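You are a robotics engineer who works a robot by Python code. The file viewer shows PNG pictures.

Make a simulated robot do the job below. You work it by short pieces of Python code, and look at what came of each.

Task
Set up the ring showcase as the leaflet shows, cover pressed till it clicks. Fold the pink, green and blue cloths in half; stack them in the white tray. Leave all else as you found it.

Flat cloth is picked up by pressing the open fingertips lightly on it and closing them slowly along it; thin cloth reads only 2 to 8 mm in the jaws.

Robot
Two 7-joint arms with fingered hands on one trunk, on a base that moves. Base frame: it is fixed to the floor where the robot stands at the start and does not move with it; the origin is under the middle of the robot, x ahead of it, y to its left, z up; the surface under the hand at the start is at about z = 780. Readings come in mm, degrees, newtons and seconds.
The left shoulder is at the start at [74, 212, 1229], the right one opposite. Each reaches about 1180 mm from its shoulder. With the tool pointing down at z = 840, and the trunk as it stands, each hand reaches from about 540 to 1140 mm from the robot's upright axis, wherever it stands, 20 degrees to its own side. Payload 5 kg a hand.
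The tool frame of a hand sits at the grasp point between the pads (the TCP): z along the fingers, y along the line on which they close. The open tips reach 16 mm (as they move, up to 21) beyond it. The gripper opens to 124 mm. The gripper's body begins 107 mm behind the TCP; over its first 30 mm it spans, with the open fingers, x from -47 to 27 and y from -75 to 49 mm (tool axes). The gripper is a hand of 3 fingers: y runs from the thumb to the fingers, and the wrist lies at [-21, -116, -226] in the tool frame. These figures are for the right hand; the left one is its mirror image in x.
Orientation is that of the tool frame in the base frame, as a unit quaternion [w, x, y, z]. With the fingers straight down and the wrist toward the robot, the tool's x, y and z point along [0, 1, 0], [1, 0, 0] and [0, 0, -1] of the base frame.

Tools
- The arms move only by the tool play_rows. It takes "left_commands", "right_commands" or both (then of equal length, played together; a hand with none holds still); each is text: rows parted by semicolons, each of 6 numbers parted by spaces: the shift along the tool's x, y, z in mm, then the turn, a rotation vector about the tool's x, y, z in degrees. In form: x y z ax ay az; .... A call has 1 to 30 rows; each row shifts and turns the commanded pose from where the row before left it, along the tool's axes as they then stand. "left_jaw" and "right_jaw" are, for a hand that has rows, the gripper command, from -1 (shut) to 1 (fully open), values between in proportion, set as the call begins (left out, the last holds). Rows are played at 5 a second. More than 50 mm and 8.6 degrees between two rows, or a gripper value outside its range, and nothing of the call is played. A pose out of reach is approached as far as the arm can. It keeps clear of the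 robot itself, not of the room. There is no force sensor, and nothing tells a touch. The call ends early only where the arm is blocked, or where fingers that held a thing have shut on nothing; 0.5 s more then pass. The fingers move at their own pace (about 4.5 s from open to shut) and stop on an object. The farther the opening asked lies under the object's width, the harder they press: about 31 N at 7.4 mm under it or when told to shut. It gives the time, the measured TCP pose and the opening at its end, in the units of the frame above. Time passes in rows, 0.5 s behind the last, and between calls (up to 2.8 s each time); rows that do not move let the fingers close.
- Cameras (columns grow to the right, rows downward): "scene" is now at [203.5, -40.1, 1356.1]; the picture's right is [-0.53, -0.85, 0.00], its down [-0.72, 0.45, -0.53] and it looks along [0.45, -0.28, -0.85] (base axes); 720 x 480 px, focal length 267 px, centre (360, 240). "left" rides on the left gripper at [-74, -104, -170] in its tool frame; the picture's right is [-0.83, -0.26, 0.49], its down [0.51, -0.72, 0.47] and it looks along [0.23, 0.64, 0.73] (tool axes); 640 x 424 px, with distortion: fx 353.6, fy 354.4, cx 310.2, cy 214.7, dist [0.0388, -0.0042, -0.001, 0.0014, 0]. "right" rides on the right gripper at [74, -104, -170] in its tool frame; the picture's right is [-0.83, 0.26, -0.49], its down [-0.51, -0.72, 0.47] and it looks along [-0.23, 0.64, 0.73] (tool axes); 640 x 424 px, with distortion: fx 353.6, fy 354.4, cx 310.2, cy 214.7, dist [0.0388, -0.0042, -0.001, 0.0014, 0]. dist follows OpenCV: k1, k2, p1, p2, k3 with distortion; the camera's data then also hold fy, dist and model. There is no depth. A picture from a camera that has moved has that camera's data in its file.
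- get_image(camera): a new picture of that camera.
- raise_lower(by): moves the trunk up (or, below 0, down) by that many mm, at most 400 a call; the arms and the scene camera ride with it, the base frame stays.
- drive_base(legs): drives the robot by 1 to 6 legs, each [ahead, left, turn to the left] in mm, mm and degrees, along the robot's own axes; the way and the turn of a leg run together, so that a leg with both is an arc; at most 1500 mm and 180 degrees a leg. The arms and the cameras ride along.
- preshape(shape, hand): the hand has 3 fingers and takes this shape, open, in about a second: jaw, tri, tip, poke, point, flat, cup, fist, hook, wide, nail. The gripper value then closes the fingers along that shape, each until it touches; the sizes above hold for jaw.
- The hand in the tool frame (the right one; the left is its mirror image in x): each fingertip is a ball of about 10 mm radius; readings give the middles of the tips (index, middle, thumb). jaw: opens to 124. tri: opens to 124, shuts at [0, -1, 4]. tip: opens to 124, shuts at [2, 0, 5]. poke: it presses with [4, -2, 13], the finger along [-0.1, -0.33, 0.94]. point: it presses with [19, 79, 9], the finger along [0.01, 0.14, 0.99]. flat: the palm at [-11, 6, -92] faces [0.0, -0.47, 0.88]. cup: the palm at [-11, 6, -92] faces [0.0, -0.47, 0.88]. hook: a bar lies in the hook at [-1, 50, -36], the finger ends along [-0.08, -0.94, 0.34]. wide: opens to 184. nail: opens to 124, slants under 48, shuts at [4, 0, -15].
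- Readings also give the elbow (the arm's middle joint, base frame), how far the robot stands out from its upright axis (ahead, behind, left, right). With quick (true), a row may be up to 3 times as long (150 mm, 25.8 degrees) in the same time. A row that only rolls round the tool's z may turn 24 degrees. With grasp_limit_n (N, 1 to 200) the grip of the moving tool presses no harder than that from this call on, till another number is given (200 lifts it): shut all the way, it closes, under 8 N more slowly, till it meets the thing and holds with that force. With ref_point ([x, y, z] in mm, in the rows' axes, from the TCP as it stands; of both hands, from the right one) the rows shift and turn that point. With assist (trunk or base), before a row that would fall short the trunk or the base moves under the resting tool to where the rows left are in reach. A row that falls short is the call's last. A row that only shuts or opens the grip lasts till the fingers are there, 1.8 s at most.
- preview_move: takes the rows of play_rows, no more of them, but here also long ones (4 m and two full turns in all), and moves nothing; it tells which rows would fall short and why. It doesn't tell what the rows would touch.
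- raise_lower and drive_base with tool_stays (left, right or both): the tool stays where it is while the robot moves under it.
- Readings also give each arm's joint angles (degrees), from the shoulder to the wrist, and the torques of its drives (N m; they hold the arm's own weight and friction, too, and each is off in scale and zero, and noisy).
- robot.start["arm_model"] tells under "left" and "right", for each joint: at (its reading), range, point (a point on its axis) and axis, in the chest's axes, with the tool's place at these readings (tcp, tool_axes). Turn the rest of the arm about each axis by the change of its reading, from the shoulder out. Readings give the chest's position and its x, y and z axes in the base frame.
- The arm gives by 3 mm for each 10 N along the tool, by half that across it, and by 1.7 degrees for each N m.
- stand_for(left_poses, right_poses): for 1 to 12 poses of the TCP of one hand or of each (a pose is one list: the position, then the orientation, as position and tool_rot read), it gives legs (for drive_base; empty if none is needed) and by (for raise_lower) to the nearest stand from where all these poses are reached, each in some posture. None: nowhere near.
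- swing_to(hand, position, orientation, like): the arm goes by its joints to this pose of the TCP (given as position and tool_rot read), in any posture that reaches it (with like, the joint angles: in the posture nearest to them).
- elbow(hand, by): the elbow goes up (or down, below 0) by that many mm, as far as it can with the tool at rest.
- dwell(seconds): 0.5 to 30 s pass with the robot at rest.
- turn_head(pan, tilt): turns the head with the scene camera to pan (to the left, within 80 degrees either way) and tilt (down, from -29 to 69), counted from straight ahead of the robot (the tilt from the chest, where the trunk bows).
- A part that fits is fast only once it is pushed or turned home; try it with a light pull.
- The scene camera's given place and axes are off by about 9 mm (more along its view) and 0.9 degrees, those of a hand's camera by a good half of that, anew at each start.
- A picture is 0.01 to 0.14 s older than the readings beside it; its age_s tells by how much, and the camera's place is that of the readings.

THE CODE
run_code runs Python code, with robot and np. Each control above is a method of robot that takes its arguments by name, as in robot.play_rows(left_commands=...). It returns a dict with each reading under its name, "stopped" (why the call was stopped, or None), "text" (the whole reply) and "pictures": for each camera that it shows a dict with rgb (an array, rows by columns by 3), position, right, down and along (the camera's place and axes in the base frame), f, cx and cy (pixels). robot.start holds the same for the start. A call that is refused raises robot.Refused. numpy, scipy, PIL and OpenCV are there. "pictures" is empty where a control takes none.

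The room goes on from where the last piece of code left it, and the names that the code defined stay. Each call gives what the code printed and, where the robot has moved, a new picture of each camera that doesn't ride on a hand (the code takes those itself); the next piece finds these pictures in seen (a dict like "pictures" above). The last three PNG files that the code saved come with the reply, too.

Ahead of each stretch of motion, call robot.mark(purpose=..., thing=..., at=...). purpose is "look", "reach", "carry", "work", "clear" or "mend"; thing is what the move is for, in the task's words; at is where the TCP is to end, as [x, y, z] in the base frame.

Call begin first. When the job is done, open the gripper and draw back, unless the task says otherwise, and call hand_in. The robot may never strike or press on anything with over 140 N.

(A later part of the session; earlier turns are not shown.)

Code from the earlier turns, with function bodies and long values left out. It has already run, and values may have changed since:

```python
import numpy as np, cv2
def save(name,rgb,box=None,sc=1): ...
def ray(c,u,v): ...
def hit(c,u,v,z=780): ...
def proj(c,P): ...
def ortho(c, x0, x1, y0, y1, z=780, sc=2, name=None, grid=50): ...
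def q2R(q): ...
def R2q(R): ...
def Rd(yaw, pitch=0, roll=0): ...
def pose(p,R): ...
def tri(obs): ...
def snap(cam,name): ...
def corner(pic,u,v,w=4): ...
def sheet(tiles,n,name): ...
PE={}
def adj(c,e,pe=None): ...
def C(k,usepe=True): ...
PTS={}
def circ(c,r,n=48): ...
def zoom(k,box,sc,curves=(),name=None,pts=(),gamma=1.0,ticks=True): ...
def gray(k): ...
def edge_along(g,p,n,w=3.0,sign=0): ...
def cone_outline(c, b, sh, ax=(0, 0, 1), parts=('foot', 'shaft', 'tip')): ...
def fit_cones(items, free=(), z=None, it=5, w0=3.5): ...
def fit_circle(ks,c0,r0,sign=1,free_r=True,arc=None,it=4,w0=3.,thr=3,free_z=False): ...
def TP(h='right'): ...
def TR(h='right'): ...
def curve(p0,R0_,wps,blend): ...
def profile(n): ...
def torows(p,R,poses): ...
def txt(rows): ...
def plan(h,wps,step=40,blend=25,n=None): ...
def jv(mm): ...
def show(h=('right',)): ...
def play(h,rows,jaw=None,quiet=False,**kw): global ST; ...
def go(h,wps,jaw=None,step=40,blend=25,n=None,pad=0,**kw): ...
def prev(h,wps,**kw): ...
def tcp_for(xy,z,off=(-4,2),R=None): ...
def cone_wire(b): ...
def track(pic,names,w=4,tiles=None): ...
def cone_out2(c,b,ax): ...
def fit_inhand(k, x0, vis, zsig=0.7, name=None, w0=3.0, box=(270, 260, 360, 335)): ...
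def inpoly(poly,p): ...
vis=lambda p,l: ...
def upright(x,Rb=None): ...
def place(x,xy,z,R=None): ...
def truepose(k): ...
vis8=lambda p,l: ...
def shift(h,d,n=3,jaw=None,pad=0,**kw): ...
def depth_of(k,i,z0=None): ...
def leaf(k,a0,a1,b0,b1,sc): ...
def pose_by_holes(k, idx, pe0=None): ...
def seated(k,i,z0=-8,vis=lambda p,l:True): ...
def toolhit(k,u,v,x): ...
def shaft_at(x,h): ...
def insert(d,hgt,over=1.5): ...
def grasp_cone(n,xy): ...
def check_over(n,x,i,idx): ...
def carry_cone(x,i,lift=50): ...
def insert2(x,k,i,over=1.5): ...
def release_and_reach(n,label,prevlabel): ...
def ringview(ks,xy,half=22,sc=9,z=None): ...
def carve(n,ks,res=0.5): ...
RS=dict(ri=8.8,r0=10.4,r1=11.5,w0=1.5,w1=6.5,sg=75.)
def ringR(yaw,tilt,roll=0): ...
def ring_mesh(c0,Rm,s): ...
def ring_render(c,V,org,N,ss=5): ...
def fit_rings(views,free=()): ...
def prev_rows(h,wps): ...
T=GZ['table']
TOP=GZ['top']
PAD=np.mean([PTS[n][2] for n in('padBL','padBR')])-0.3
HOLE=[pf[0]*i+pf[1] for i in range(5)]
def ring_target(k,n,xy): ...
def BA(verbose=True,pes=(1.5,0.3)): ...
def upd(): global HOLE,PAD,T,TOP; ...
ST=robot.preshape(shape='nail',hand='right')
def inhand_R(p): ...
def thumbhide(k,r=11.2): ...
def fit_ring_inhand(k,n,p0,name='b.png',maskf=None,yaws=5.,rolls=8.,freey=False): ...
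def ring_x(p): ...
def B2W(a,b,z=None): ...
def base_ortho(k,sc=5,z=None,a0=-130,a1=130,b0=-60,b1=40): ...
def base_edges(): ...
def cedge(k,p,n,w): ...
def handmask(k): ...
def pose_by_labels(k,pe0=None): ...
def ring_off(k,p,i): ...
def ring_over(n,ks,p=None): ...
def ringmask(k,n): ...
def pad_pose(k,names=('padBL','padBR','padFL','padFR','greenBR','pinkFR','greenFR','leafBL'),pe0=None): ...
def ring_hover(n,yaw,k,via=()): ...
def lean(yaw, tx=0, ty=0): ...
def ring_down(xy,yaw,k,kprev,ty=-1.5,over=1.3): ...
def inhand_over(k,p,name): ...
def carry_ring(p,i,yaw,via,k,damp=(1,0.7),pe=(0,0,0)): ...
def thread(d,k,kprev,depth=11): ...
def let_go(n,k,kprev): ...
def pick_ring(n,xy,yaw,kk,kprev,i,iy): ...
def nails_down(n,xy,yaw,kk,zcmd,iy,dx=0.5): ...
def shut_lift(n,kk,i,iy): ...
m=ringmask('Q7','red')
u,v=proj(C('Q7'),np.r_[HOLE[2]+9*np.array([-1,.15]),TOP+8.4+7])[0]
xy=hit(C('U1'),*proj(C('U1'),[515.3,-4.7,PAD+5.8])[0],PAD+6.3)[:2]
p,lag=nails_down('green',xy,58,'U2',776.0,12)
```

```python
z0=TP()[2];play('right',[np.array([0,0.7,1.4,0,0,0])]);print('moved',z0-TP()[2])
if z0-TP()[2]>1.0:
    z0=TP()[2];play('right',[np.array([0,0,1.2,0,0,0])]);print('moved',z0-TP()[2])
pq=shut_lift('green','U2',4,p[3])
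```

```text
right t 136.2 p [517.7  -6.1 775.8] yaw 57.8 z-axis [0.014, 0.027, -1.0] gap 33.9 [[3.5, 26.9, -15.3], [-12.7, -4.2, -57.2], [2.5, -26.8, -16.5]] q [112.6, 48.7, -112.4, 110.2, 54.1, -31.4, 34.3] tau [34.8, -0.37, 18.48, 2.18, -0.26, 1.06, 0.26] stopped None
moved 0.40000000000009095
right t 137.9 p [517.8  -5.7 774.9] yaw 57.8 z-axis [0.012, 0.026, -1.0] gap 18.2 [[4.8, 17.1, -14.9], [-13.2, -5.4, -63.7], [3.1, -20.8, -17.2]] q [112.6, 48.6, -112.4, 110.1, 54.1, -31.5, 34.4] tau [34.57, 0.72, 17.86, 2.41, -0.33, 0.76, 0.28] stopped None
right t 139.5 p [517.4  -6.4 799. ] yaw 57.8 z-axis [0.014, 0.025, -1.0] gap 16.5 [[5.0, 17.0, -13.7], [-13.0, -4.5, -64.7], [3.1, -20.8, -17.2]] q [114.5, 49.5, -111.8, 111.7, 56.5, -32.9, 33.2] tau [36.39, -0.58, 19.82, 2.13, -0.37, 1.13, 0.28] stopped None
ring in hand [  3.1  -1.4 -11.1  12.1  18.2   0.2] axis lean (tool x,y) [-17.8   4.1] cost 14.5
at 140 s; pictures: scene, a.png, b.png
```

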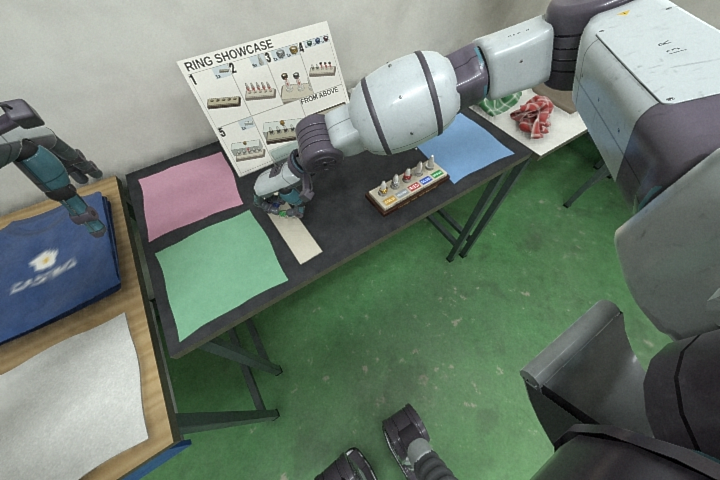

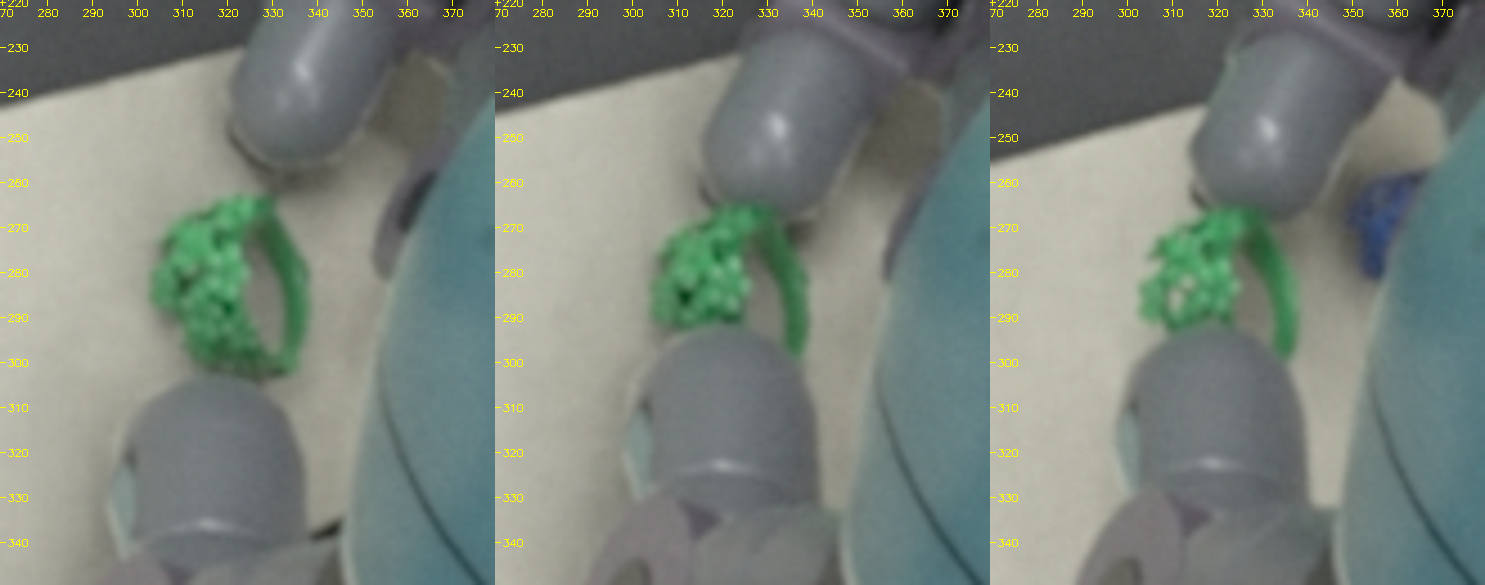

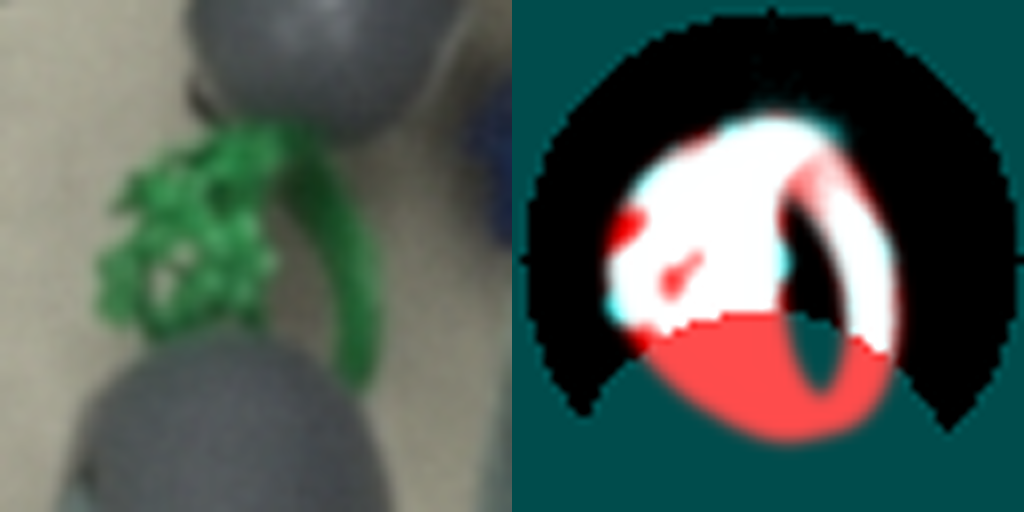

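```python
d=carry_ring(pq,4,74,[(TP()+[3,-12,38],Rd(60)),(np.array([535,-220,866.]),lean(68,12,-3))],'U5',pe=(1.3,0.5,0))
pq2=fit_ring_inhand('U5','green',pq);d2=ring_off('U5',pq2,4)
zoom('U5',(180,100,400,400),3.5,[cone_wire([*h,TOP-6.9]) for h in HOLE],'a.png',gamma=.7)
```

```text
13 every row is in reach
right t 142.7 p [ 528.9 -443.9  854.2] yaw 74.3 z-axis [0.304, -0.041, -0.952] gap 16.5 [[4.9, 17.3, -15.3], [-13.0, -4.5, -64.7], [3.1, -20.8, -17.2]] q [123.8, 91.9, -115.0, 106.0, 115.7, -36.0, -73.1] tau [18.09, -4.56, 21.05, 1.49, 0.49, 0.9, 0.41] stopped None
([1.32, -0.25, 0.97, 0.4, -0.4, -0.36], 107, 0.17)
ring from tip [-0.  -1.  16.8] lean [0.1 0.9] flower 175
ring in hand [  3.6  -1.4 -12.1  12.3  18.3   1.7] axis lean (tool x,y) [-17.5   5.8] cost 9.7
ring from tip [-0.8 -0.8 17.6] lean [0.3 2.5] flower 176
at 143 s; pictures: scene, b.png, a.png
```

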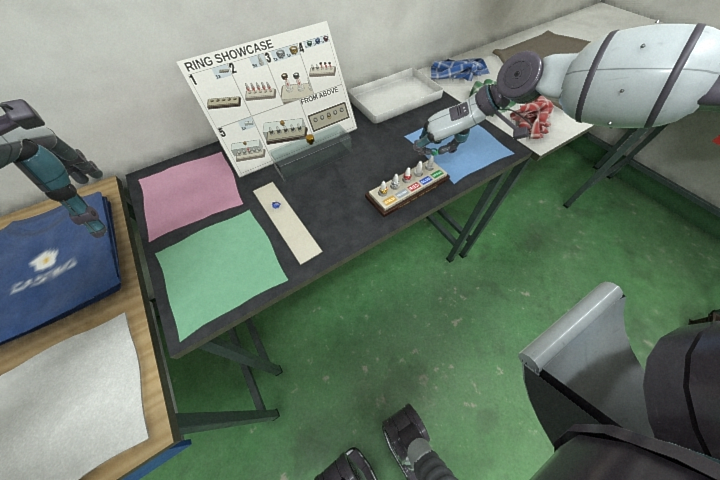

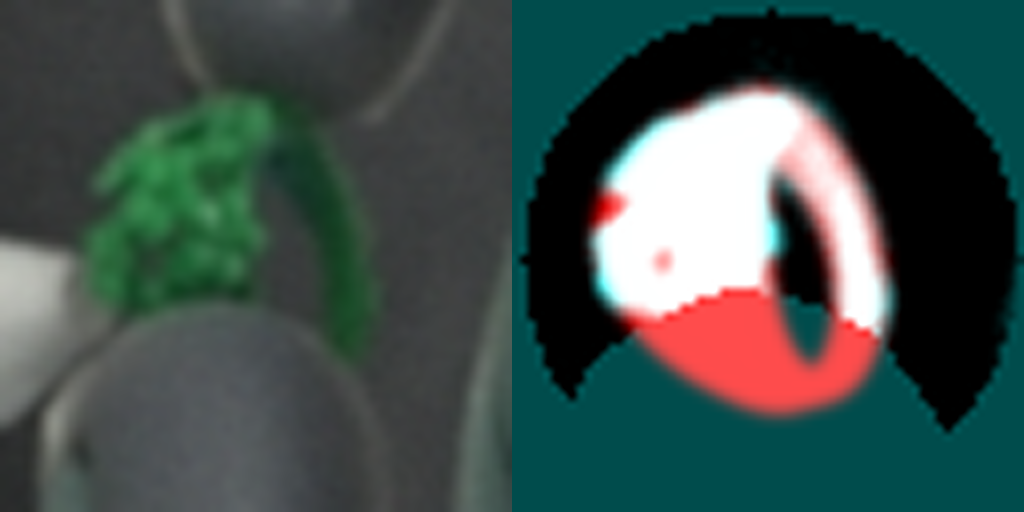

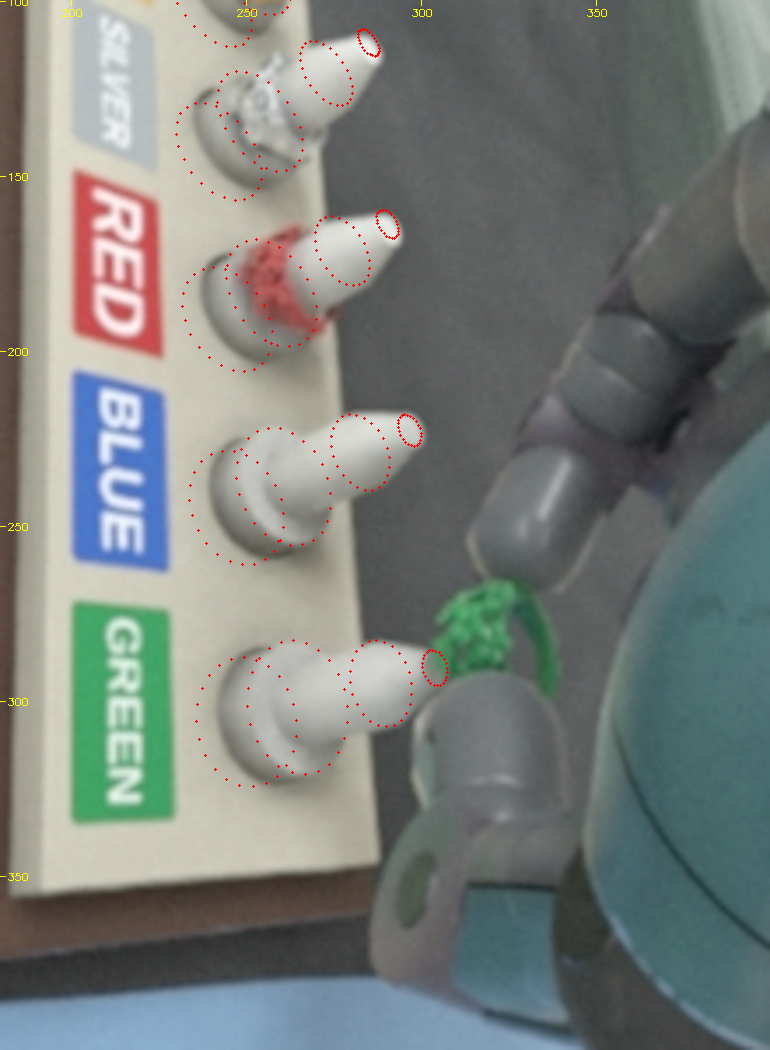

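```python
thread((d+d2)/2,'U6','U5',depth=10.5)
```

```text
right t 144.2 p [ 529.2 -442.6  826.6] yaw 74.3 z-axis [0.303, -0.043, -0.952] gap 16.5 [[4.9, 17.3, -15.3], [-13.0, -4.5, -64.7], [3.1, -20.8, -17.2]] q [121.3, 90.5, -116.2, 104.8, 117.6, -32.7, -75.9] tau [19.14, -3.01, 20.94, 1.32, 0.52, 0.83, 0.37] stopped None
([1.24, -0.16, 0.67, 0.48, -0.58, -0.36], 107, 0.16)
at 144 s; pictures: scene, a.png
```

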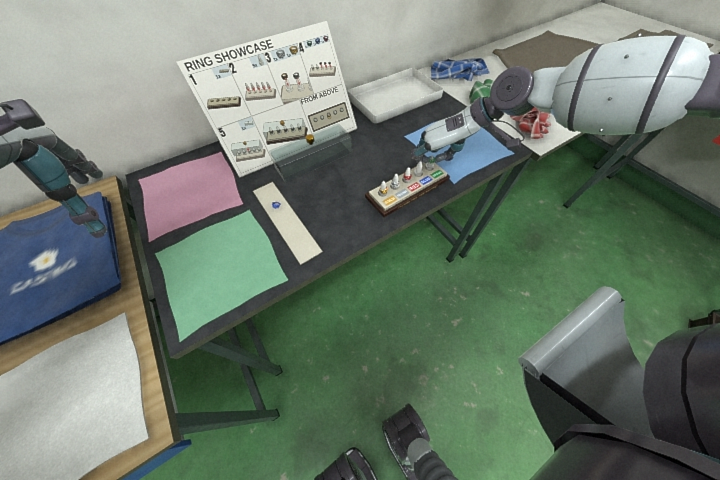

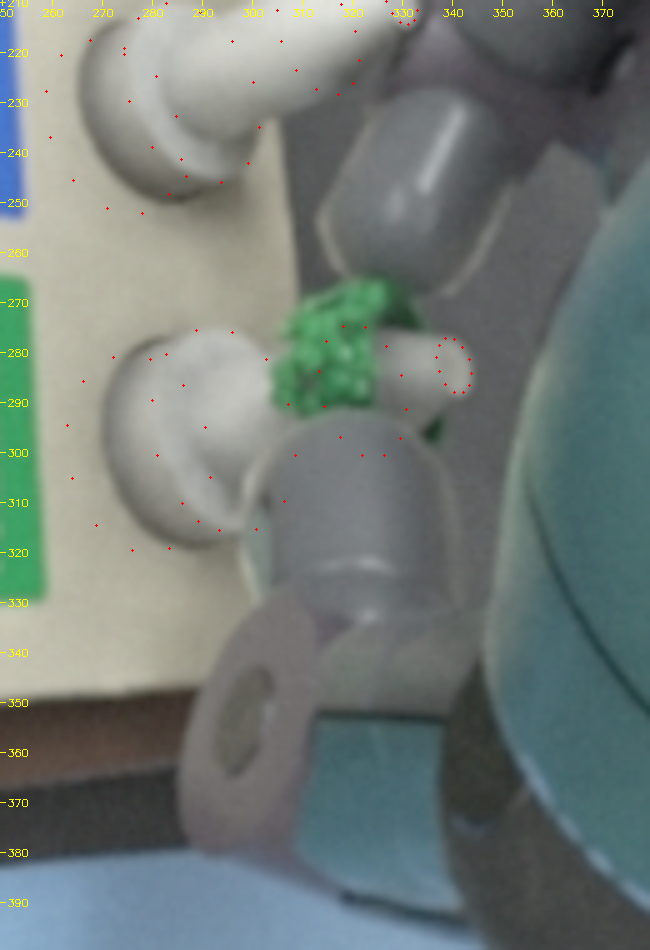

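```python
let_go('green','U7','U6')
m=ringmask('U7','green');u,v=proj(C('U7'),np.r_[HOLE[4]+9*np.array([-1,.1]),TOP+8.4+7])[0];g_=m[int(v)-3:int(v)+4,int(u)-3:int(u)+4].mean();print('green at the foot',g_)
assert g_>0.4
sxy=ring_hover('blue',35,'V1',via=[(TP()+[10,60,12],lean(68,12,-3))])
```

```text
right t 145.5 p [ 529.4 -442.5  827.1] yaw 74.3 z-axis [0.304, -0.041, -0.952] gap 31.9 [[3.3, 25.6, -14.8], [-12.8, -4.1, -58.4], [1.7, -28.0, -16.7]] q [121.3, 90.5, -116.1, 104.8, 117.6, -32.7, -75.8] tau [18.72, -2.83, 20.8, 1.37, 0.5, 0.74, 0.37] stopped None
right t 146.4 p [ 529.  -443.2  859.4] yaw 74.3 z-axis [0.305, -0.043, -0.951] gap 31.9 [[3.3, 25.6, -14.8], [-12.7, -3.9, -57.0], [1.7, -28.0, -16.7]] q [122.4, 92.1, -113.0, 106.3, 115.1, -36.5, -72.3] tau [17.67, -3.91, 20.89, 1.23, 0.59, 0.81, 0.33] stopped None
([0.84, -0.13, 0.91, 0.42, -0.6, -0.35], 107, 0.16)
green at the foot 0.8982993197278911
right t 149.4 p [572.4   5.1 813.5] yaw 35.0 z-axis [0.001, 0.002, -1.0] gap 33.9 [[4.4, 26.7, -14.9], [-12.7, -3.9, -57.0], [3.0, -28.3, -17.8]] q [111.1, 45.5, -104.6, 108.3, 46.2, -48.5, 58.4] tau [37.53, 0.98, 21.51, 2.35, -0.95, 0.86, 0.4] stopped None
([1.2, -2.37, -0.03, 0.01, 0.03, -0.17], ['padBL', 'greenBR', 'pinkFR'], 0.46)
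blue [571.1   6.3   4.9 135.7  17.6]
{'ri': 9.08, 'r0': 10.65, 'r1': 11.61, 'w0': 2.06, 'w1': 7.52, 'sg': 74.35} 6.820225443609282
true [570.6   6.3] before [np.float64(570.3384555518384), np.float64(6.790935348346749)]
at 149 s; pictures: scene, c.png, a.png
```

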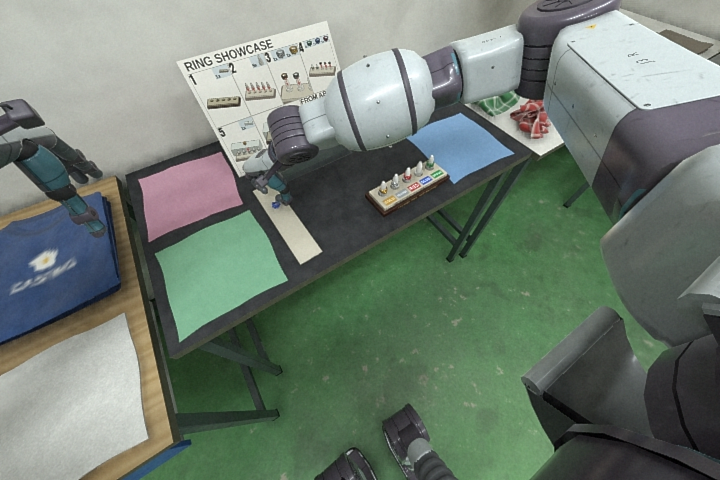

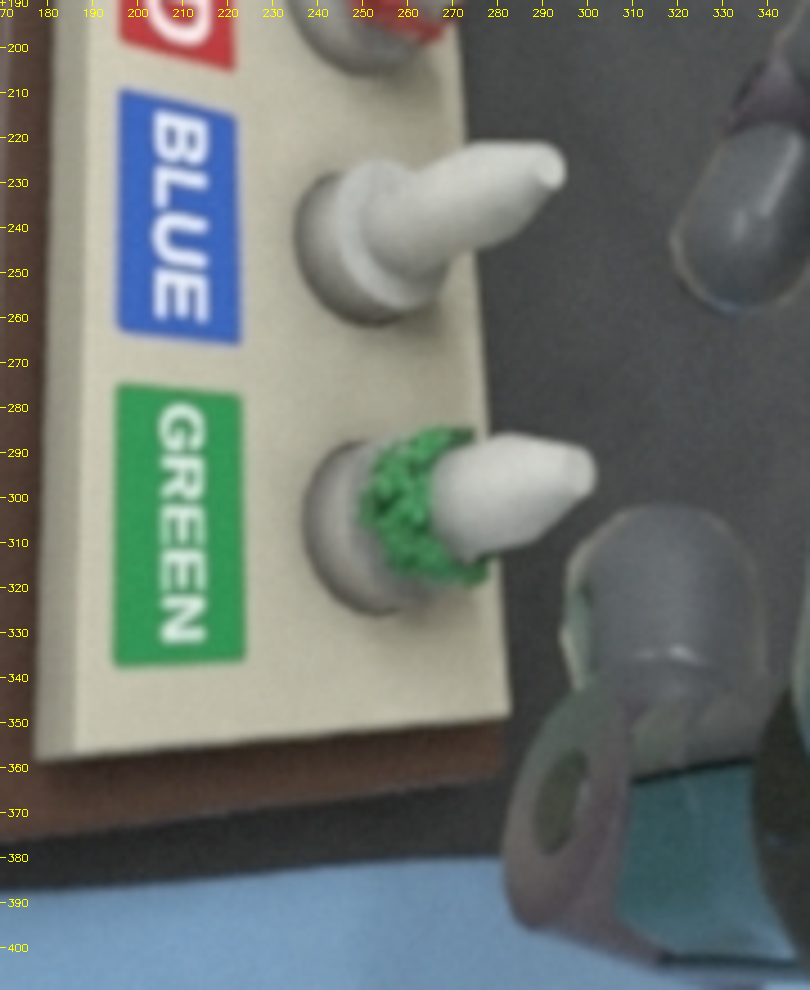

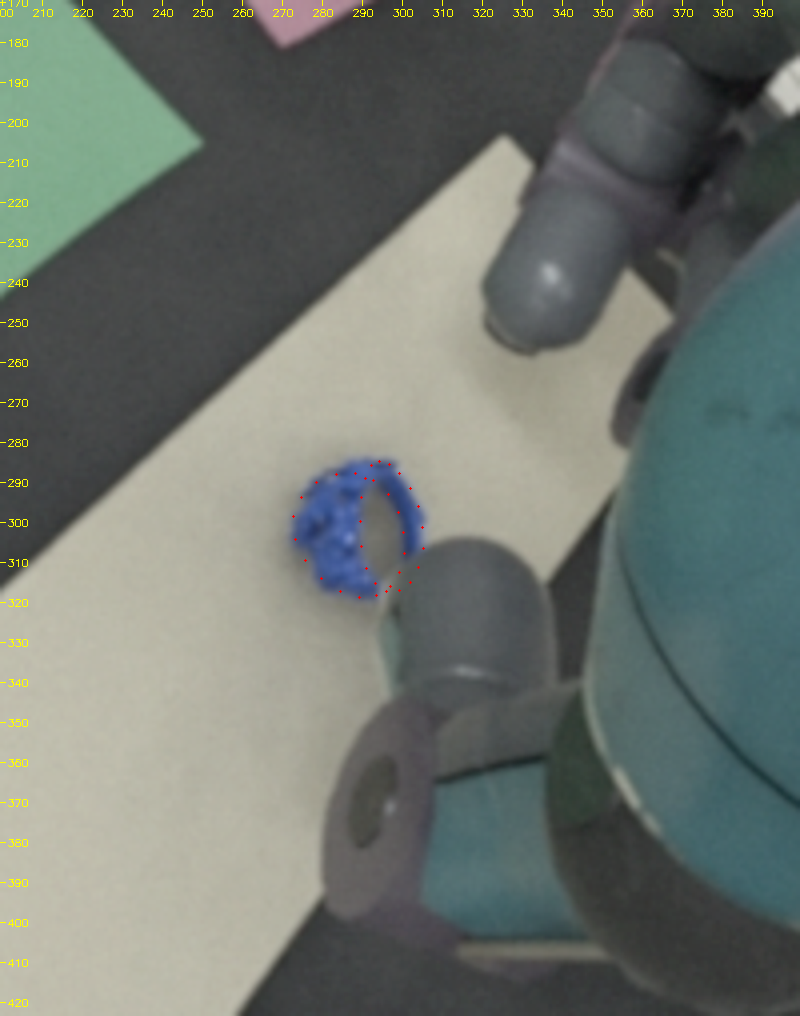

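```python
p,lag=nails_down('blue',sxy,34,'V2',774.8,12)
assert abs(p[0]-3)<2 and abs(p[1])<2.5
if lag<0.7:
    z0=TP()[2];play('right',[np.array([0,0,1.2,0,0,0])]);print('moved',z0-TP()[2])
elif lag>1.9:
    play('right',[np.array([0,0,1.2-lag,0,0,0])])
pq=shut_lift('blue','V2',3,p[3])
```

```text
right t 150.9 p [572.8   6.4 775.7] yaw 34.1 z-axis [0.024, 0.015, -1.0] gap 34.2 [[4.4, 26.7, -14.9], [-12.7, -3.9, -57.0], [1.7, -28.1, -17.1]] q [107.5, 44.8, -105.0, 106.8, 39.7, -46.7, 62.5] tau [36.07, 1.07, 18.74, 2.34, -0.73, 0.6, 0.27] stopped None
lag 0.9
ring in hand [  3.7  -1.5 -11.3  11.9  18.9   0.3] axis lean (tool x,y) [-18.5   4.4] cost 15.5
mid [  3.7  -0.8 -16.4]
right t 152.6 p [573.    6.4 775.5] yaw 33.9 z-axis [0.024, 0.015, -1.0] gap 16.8 [[5.4, 15.7, -15.2], [-13.8, -3.5, -62.6], [2.9, -21.8, -16.9]] q [107.5, 44.8, -105.0, 106.8, 39.7, -46.7, 62.6] tau [36.61, 1.14, 18.41, 2.69, -0.63, 0.43, 0.28] stopped None
right t 154.3 p [571.6   5.7 797.6] yaw 33.9 z-axis [0.024, 0.015, -1.0] gap 16.0 [[5.4, 16.0, -14.8], [-13.6, -2.9, -69.1], [2.9, -21.8, -16.9]] q [108.9, 45.5, -104.1, 108.4, 41.8, -48.2, 61.5] tau [38.04, 0.76, 21.32, 2.38, -0.84, 0.8, 0.3] stopped None
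ring in hand [  4.5  -2.2 -12.3  11.2  18.7  -2.3] axis lean (tool x,y) [-18.7   1.4] cost 24.8
at 154 s; pictures: scene, a.png, b.png
```

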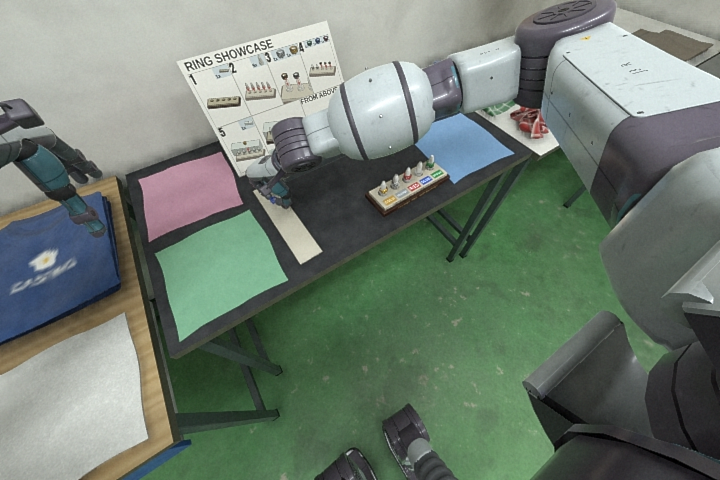

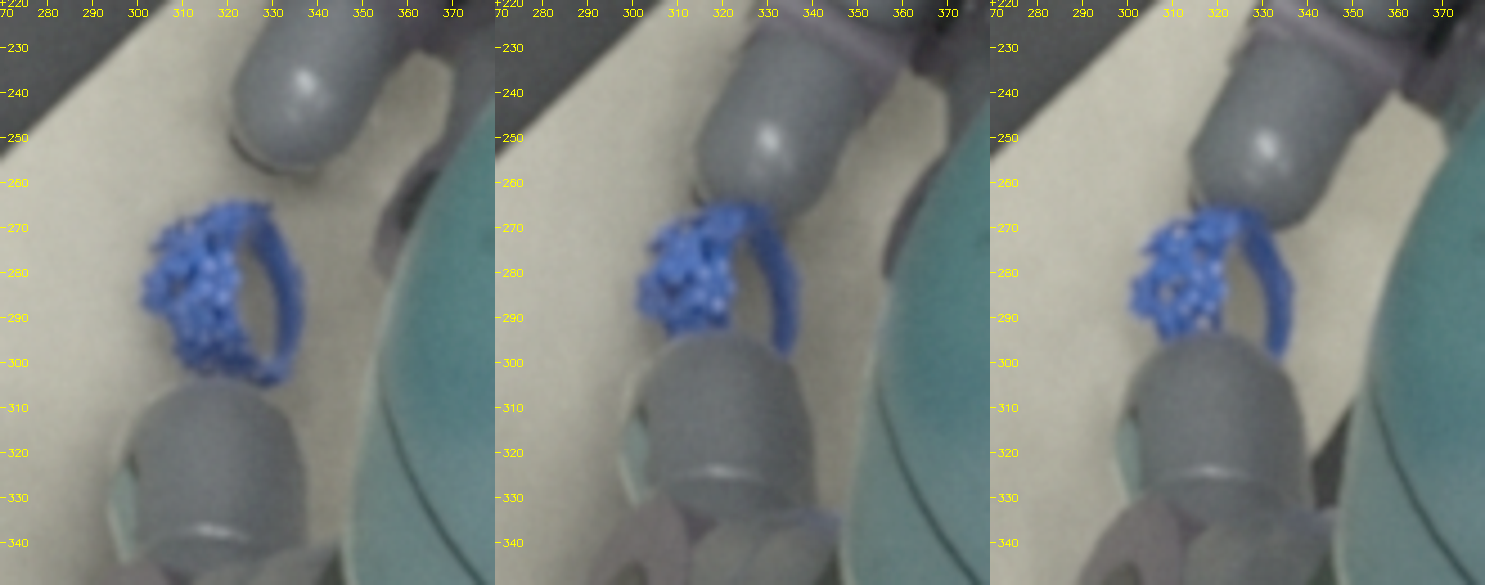

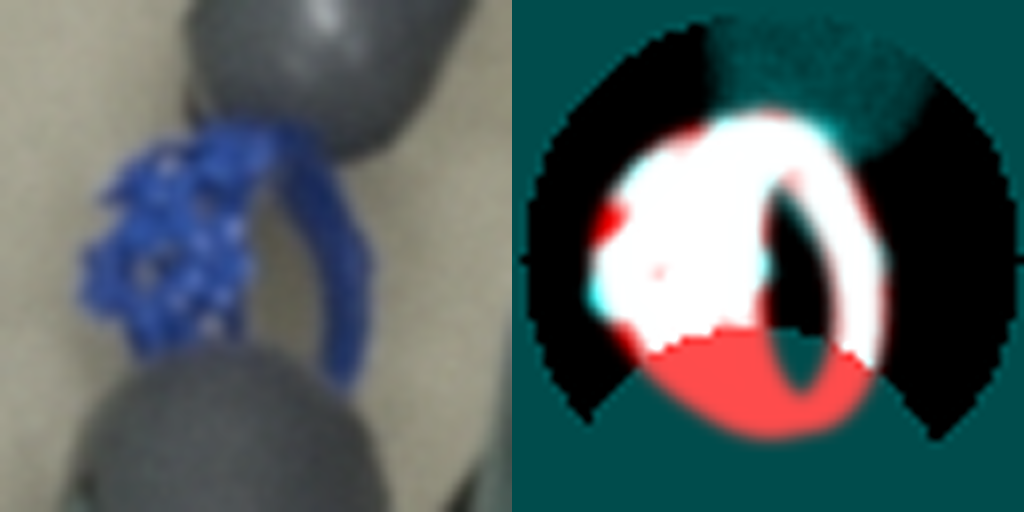

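```python
pq[2]=-11.5;pq[1]=-1.9;pq[0]=4.2
d=carry_ring(pq,3,73,[(TP()+[-5,-12,38],Rd(38)),(np.array([540,-200,866.]),lean(60,12,-2))],'V5',pe=(1.3,0.2,0))
pq2=fit_ring_inhand('V5','blue',pq);d2=ring_off('V5',pq2,3)
zoom('V5',(180,100,400,400),3.5,[cone_wire([*h,TOP-6.9]) for h in HOLE],'c.png',gamma=.7)
assert np.linalg.norm(d-d2)<3 and ST['right_finger_gap']>10
thread((d+d2)/2,'V6','V5',depth=10.5)
```

```text
13 every row is in reach
right t 157.3 p [ 522.5 -401.8  854.4] yaw 73.4 z-axis [0.308, -0.075, -0.948] gap 16.0 [[5.4, 16.0, -14.8], [-13.6, -2.9, -69.1], [2.9, -21.8, -16.9]] q [124.7, 90.4, -116.0, 111.4, 103.4, -33.4, -59.2] tau [18.64, -4.7, 20.67, 1.62, 0.36, 1.14, 0.31] stopped None
([1.81, -0.25, 0.53, 0.35, -0.24, -0.26], 107, 0.17)
ring from tip [ 2.6 -0.7 16.6] lean [ 0.1 -0.1] flower 174
ring in hand [  5.8  -2.7 -13.8  11.   18.9   0.4] axis lean (tool x,y) [-18.5   4.2] cost 37.6
ring from tip [ 0.1 -0.8 18.2] lean [0.6 2.5] flower 174
right t 158.8 p [ 521.4 -401.1  826.6] yaw 73.4 z-axis [0.308, -0.077, -0.948] gap 15.7 [[5.4, 16.0, -14.8], [-13.6, -2.9, -69.1], [2.2, -22.7, -16.7]] q [122.1, 89.2, -117.0, 110.3, 103.7, -30.0, -60.6] tau [19.21, -2.94, 20.1, 1.9, 0.28, 1.13, 0.34] stopped None
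([1.24, 0.17, 0.29, 0.38, -0.37, -0.31], 103, 0.15)
at 159 s; pictures: scene, b.png, c.png, a.png
```

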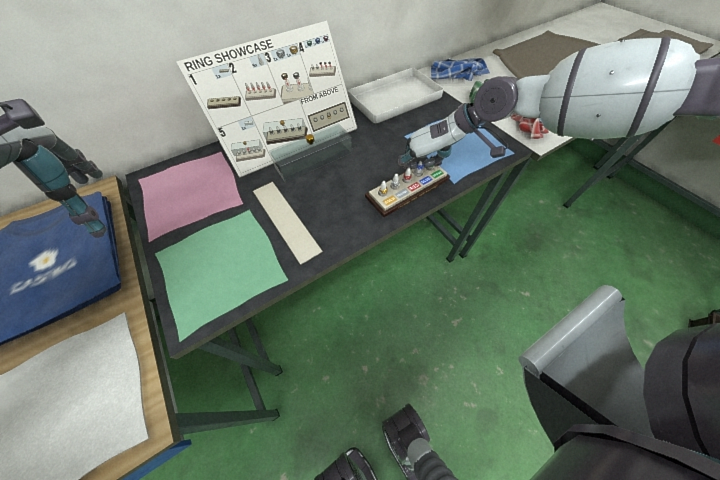

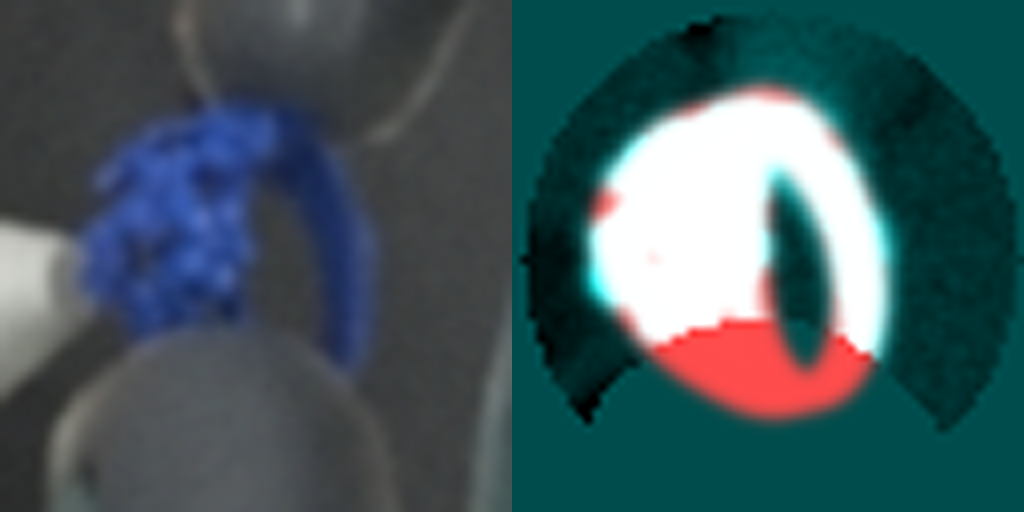

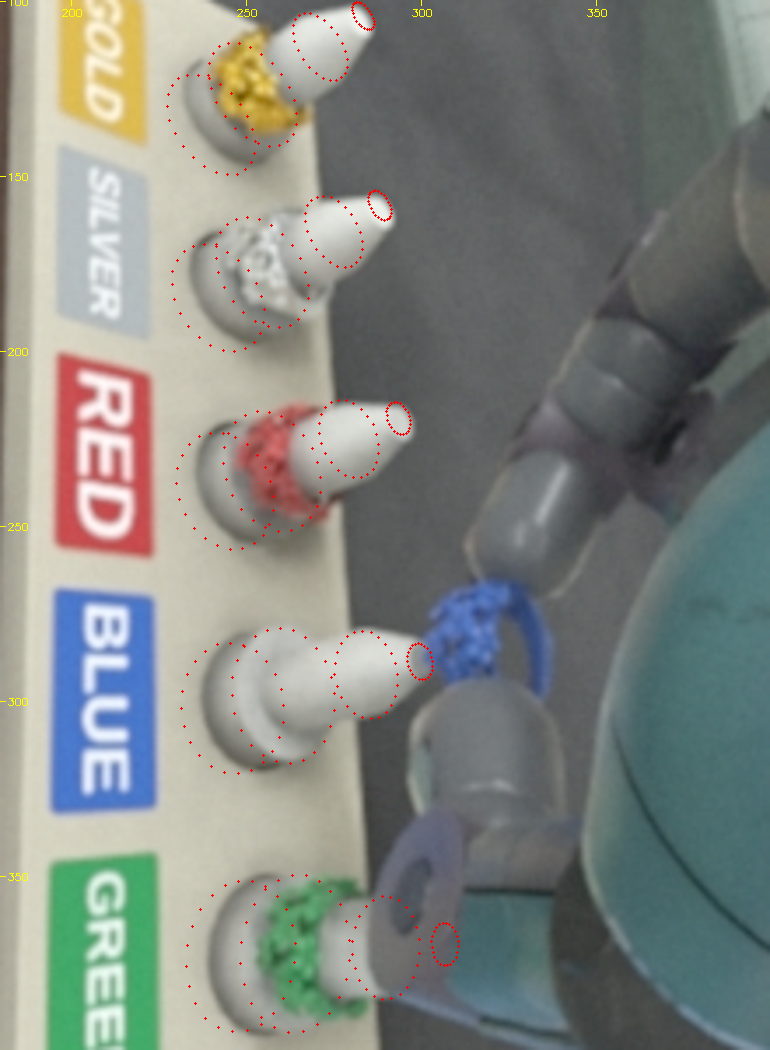

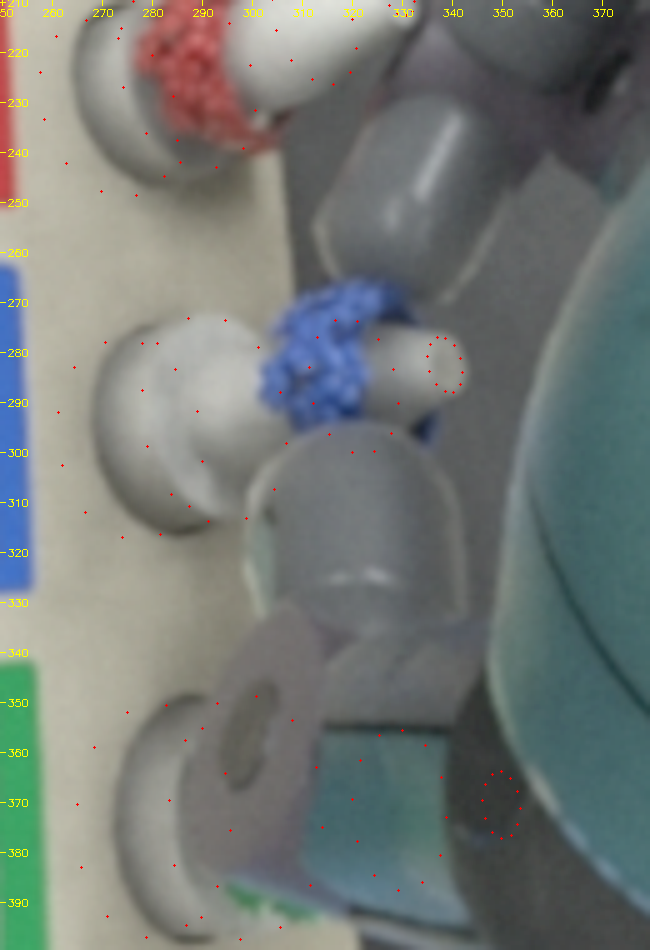

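```python
let_go('blue','V7','V6')
FT=TOP-6.9+15.3
def ring_on(i,yaw,dz=0,tilt=8): return ring_mesh(np.array([*HOLE[i],FT+6.3+dz]),ringR(yaw,tilt),RS)
zoom('V7',(200,90,330,410),4,[ring_on(i,y)[12:25,[1,4]].reshape(-1,3) for i,y in enumerate((195,179,171,174,175))],'c.png',gamma=.8)
# cover model: centre x,y, yaw, half length, half width, height
COV=np.array([712.,-145,11.9,117,38.5,60.5])
def cov_edges(m,z0=None,Rm=None):
    z0=T if z0 is None else z0;a=np.radians(m[2]);v=np.array([np.cos(a),np.sin(a),0]);u=np.array([np.sin(a),-np.cos(a),0]);c=np.array([m[0],m[1],z0]);Z=np.array([0,0,1.])
    K={(i,j,k):c+i*m[3]*u+j*m[4]*v+k*m[5]*Z for i in(-1,1) for j in(-1,1) for k in(0,1)};E={}
    for a_ in K:
        for b_ in K:
            if a_<b_ and sum(x!=y for x,y in zip(a_,b_))==1: E[(a_,b_)]=(K[a_],K[b_])
    return E
def cov_wire(m,z0=None,n=25): return np.vstack([np.linspace(p,q,n if np.linalg.norm(p-q)>100 else 9) for p,q in cov_edges(m,z0).values()])
PE['R5']=PE['R5']
zoom('R5',(0,0,320,260),4.5,[cov_wire(COV)],'a.png',gamma=.6)
zoom('R2',(60,0,380,250),4.5,[cov_wire(COV)],'b.png',gamma=.6)
print(PTS['knob'])
```

```text
right t 160.3 p [ 521.3 -401.1  826.7] yaw 73.4 z-axis [0.308, -0.077, -0.948] gap 31.1 [[4.5, 26.4, -14.4], [-13.8, -3.8, -58.2], [2.1, -26.8, -16.2]] q [122.1, 89.2, -117.0, 110.4, 103.7, -30.0, -60.6] tau [19.33, -3.28, 20.27, 1.96, 0.31, 1.03, 0.38] stopped None
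right t 161.2 p [ 521.2 -401.2  858.3] yaw 73.5 z-axis [0.31, -0.079, -0.948] gap 30.8 [[4.5, 26.4, -14.4], [-12.9, -4.3, -57.4], [2.6, -26.5, -16.3]] q [123.2, 90.7, -114.0, 111.8, 102.9, -33.9, -58.5] tau [18.87, -3.99, 20.5, 1.44, 0.39, 1.07, 0.34] stopped None
([0.82, 0.43, 0.6, 0.41, -0.48, -0.28], 105, 0.18)
[ 713.7 -141.5  863. ]
at 161 s; pictures: scene, c.png, a.png, b.png
```

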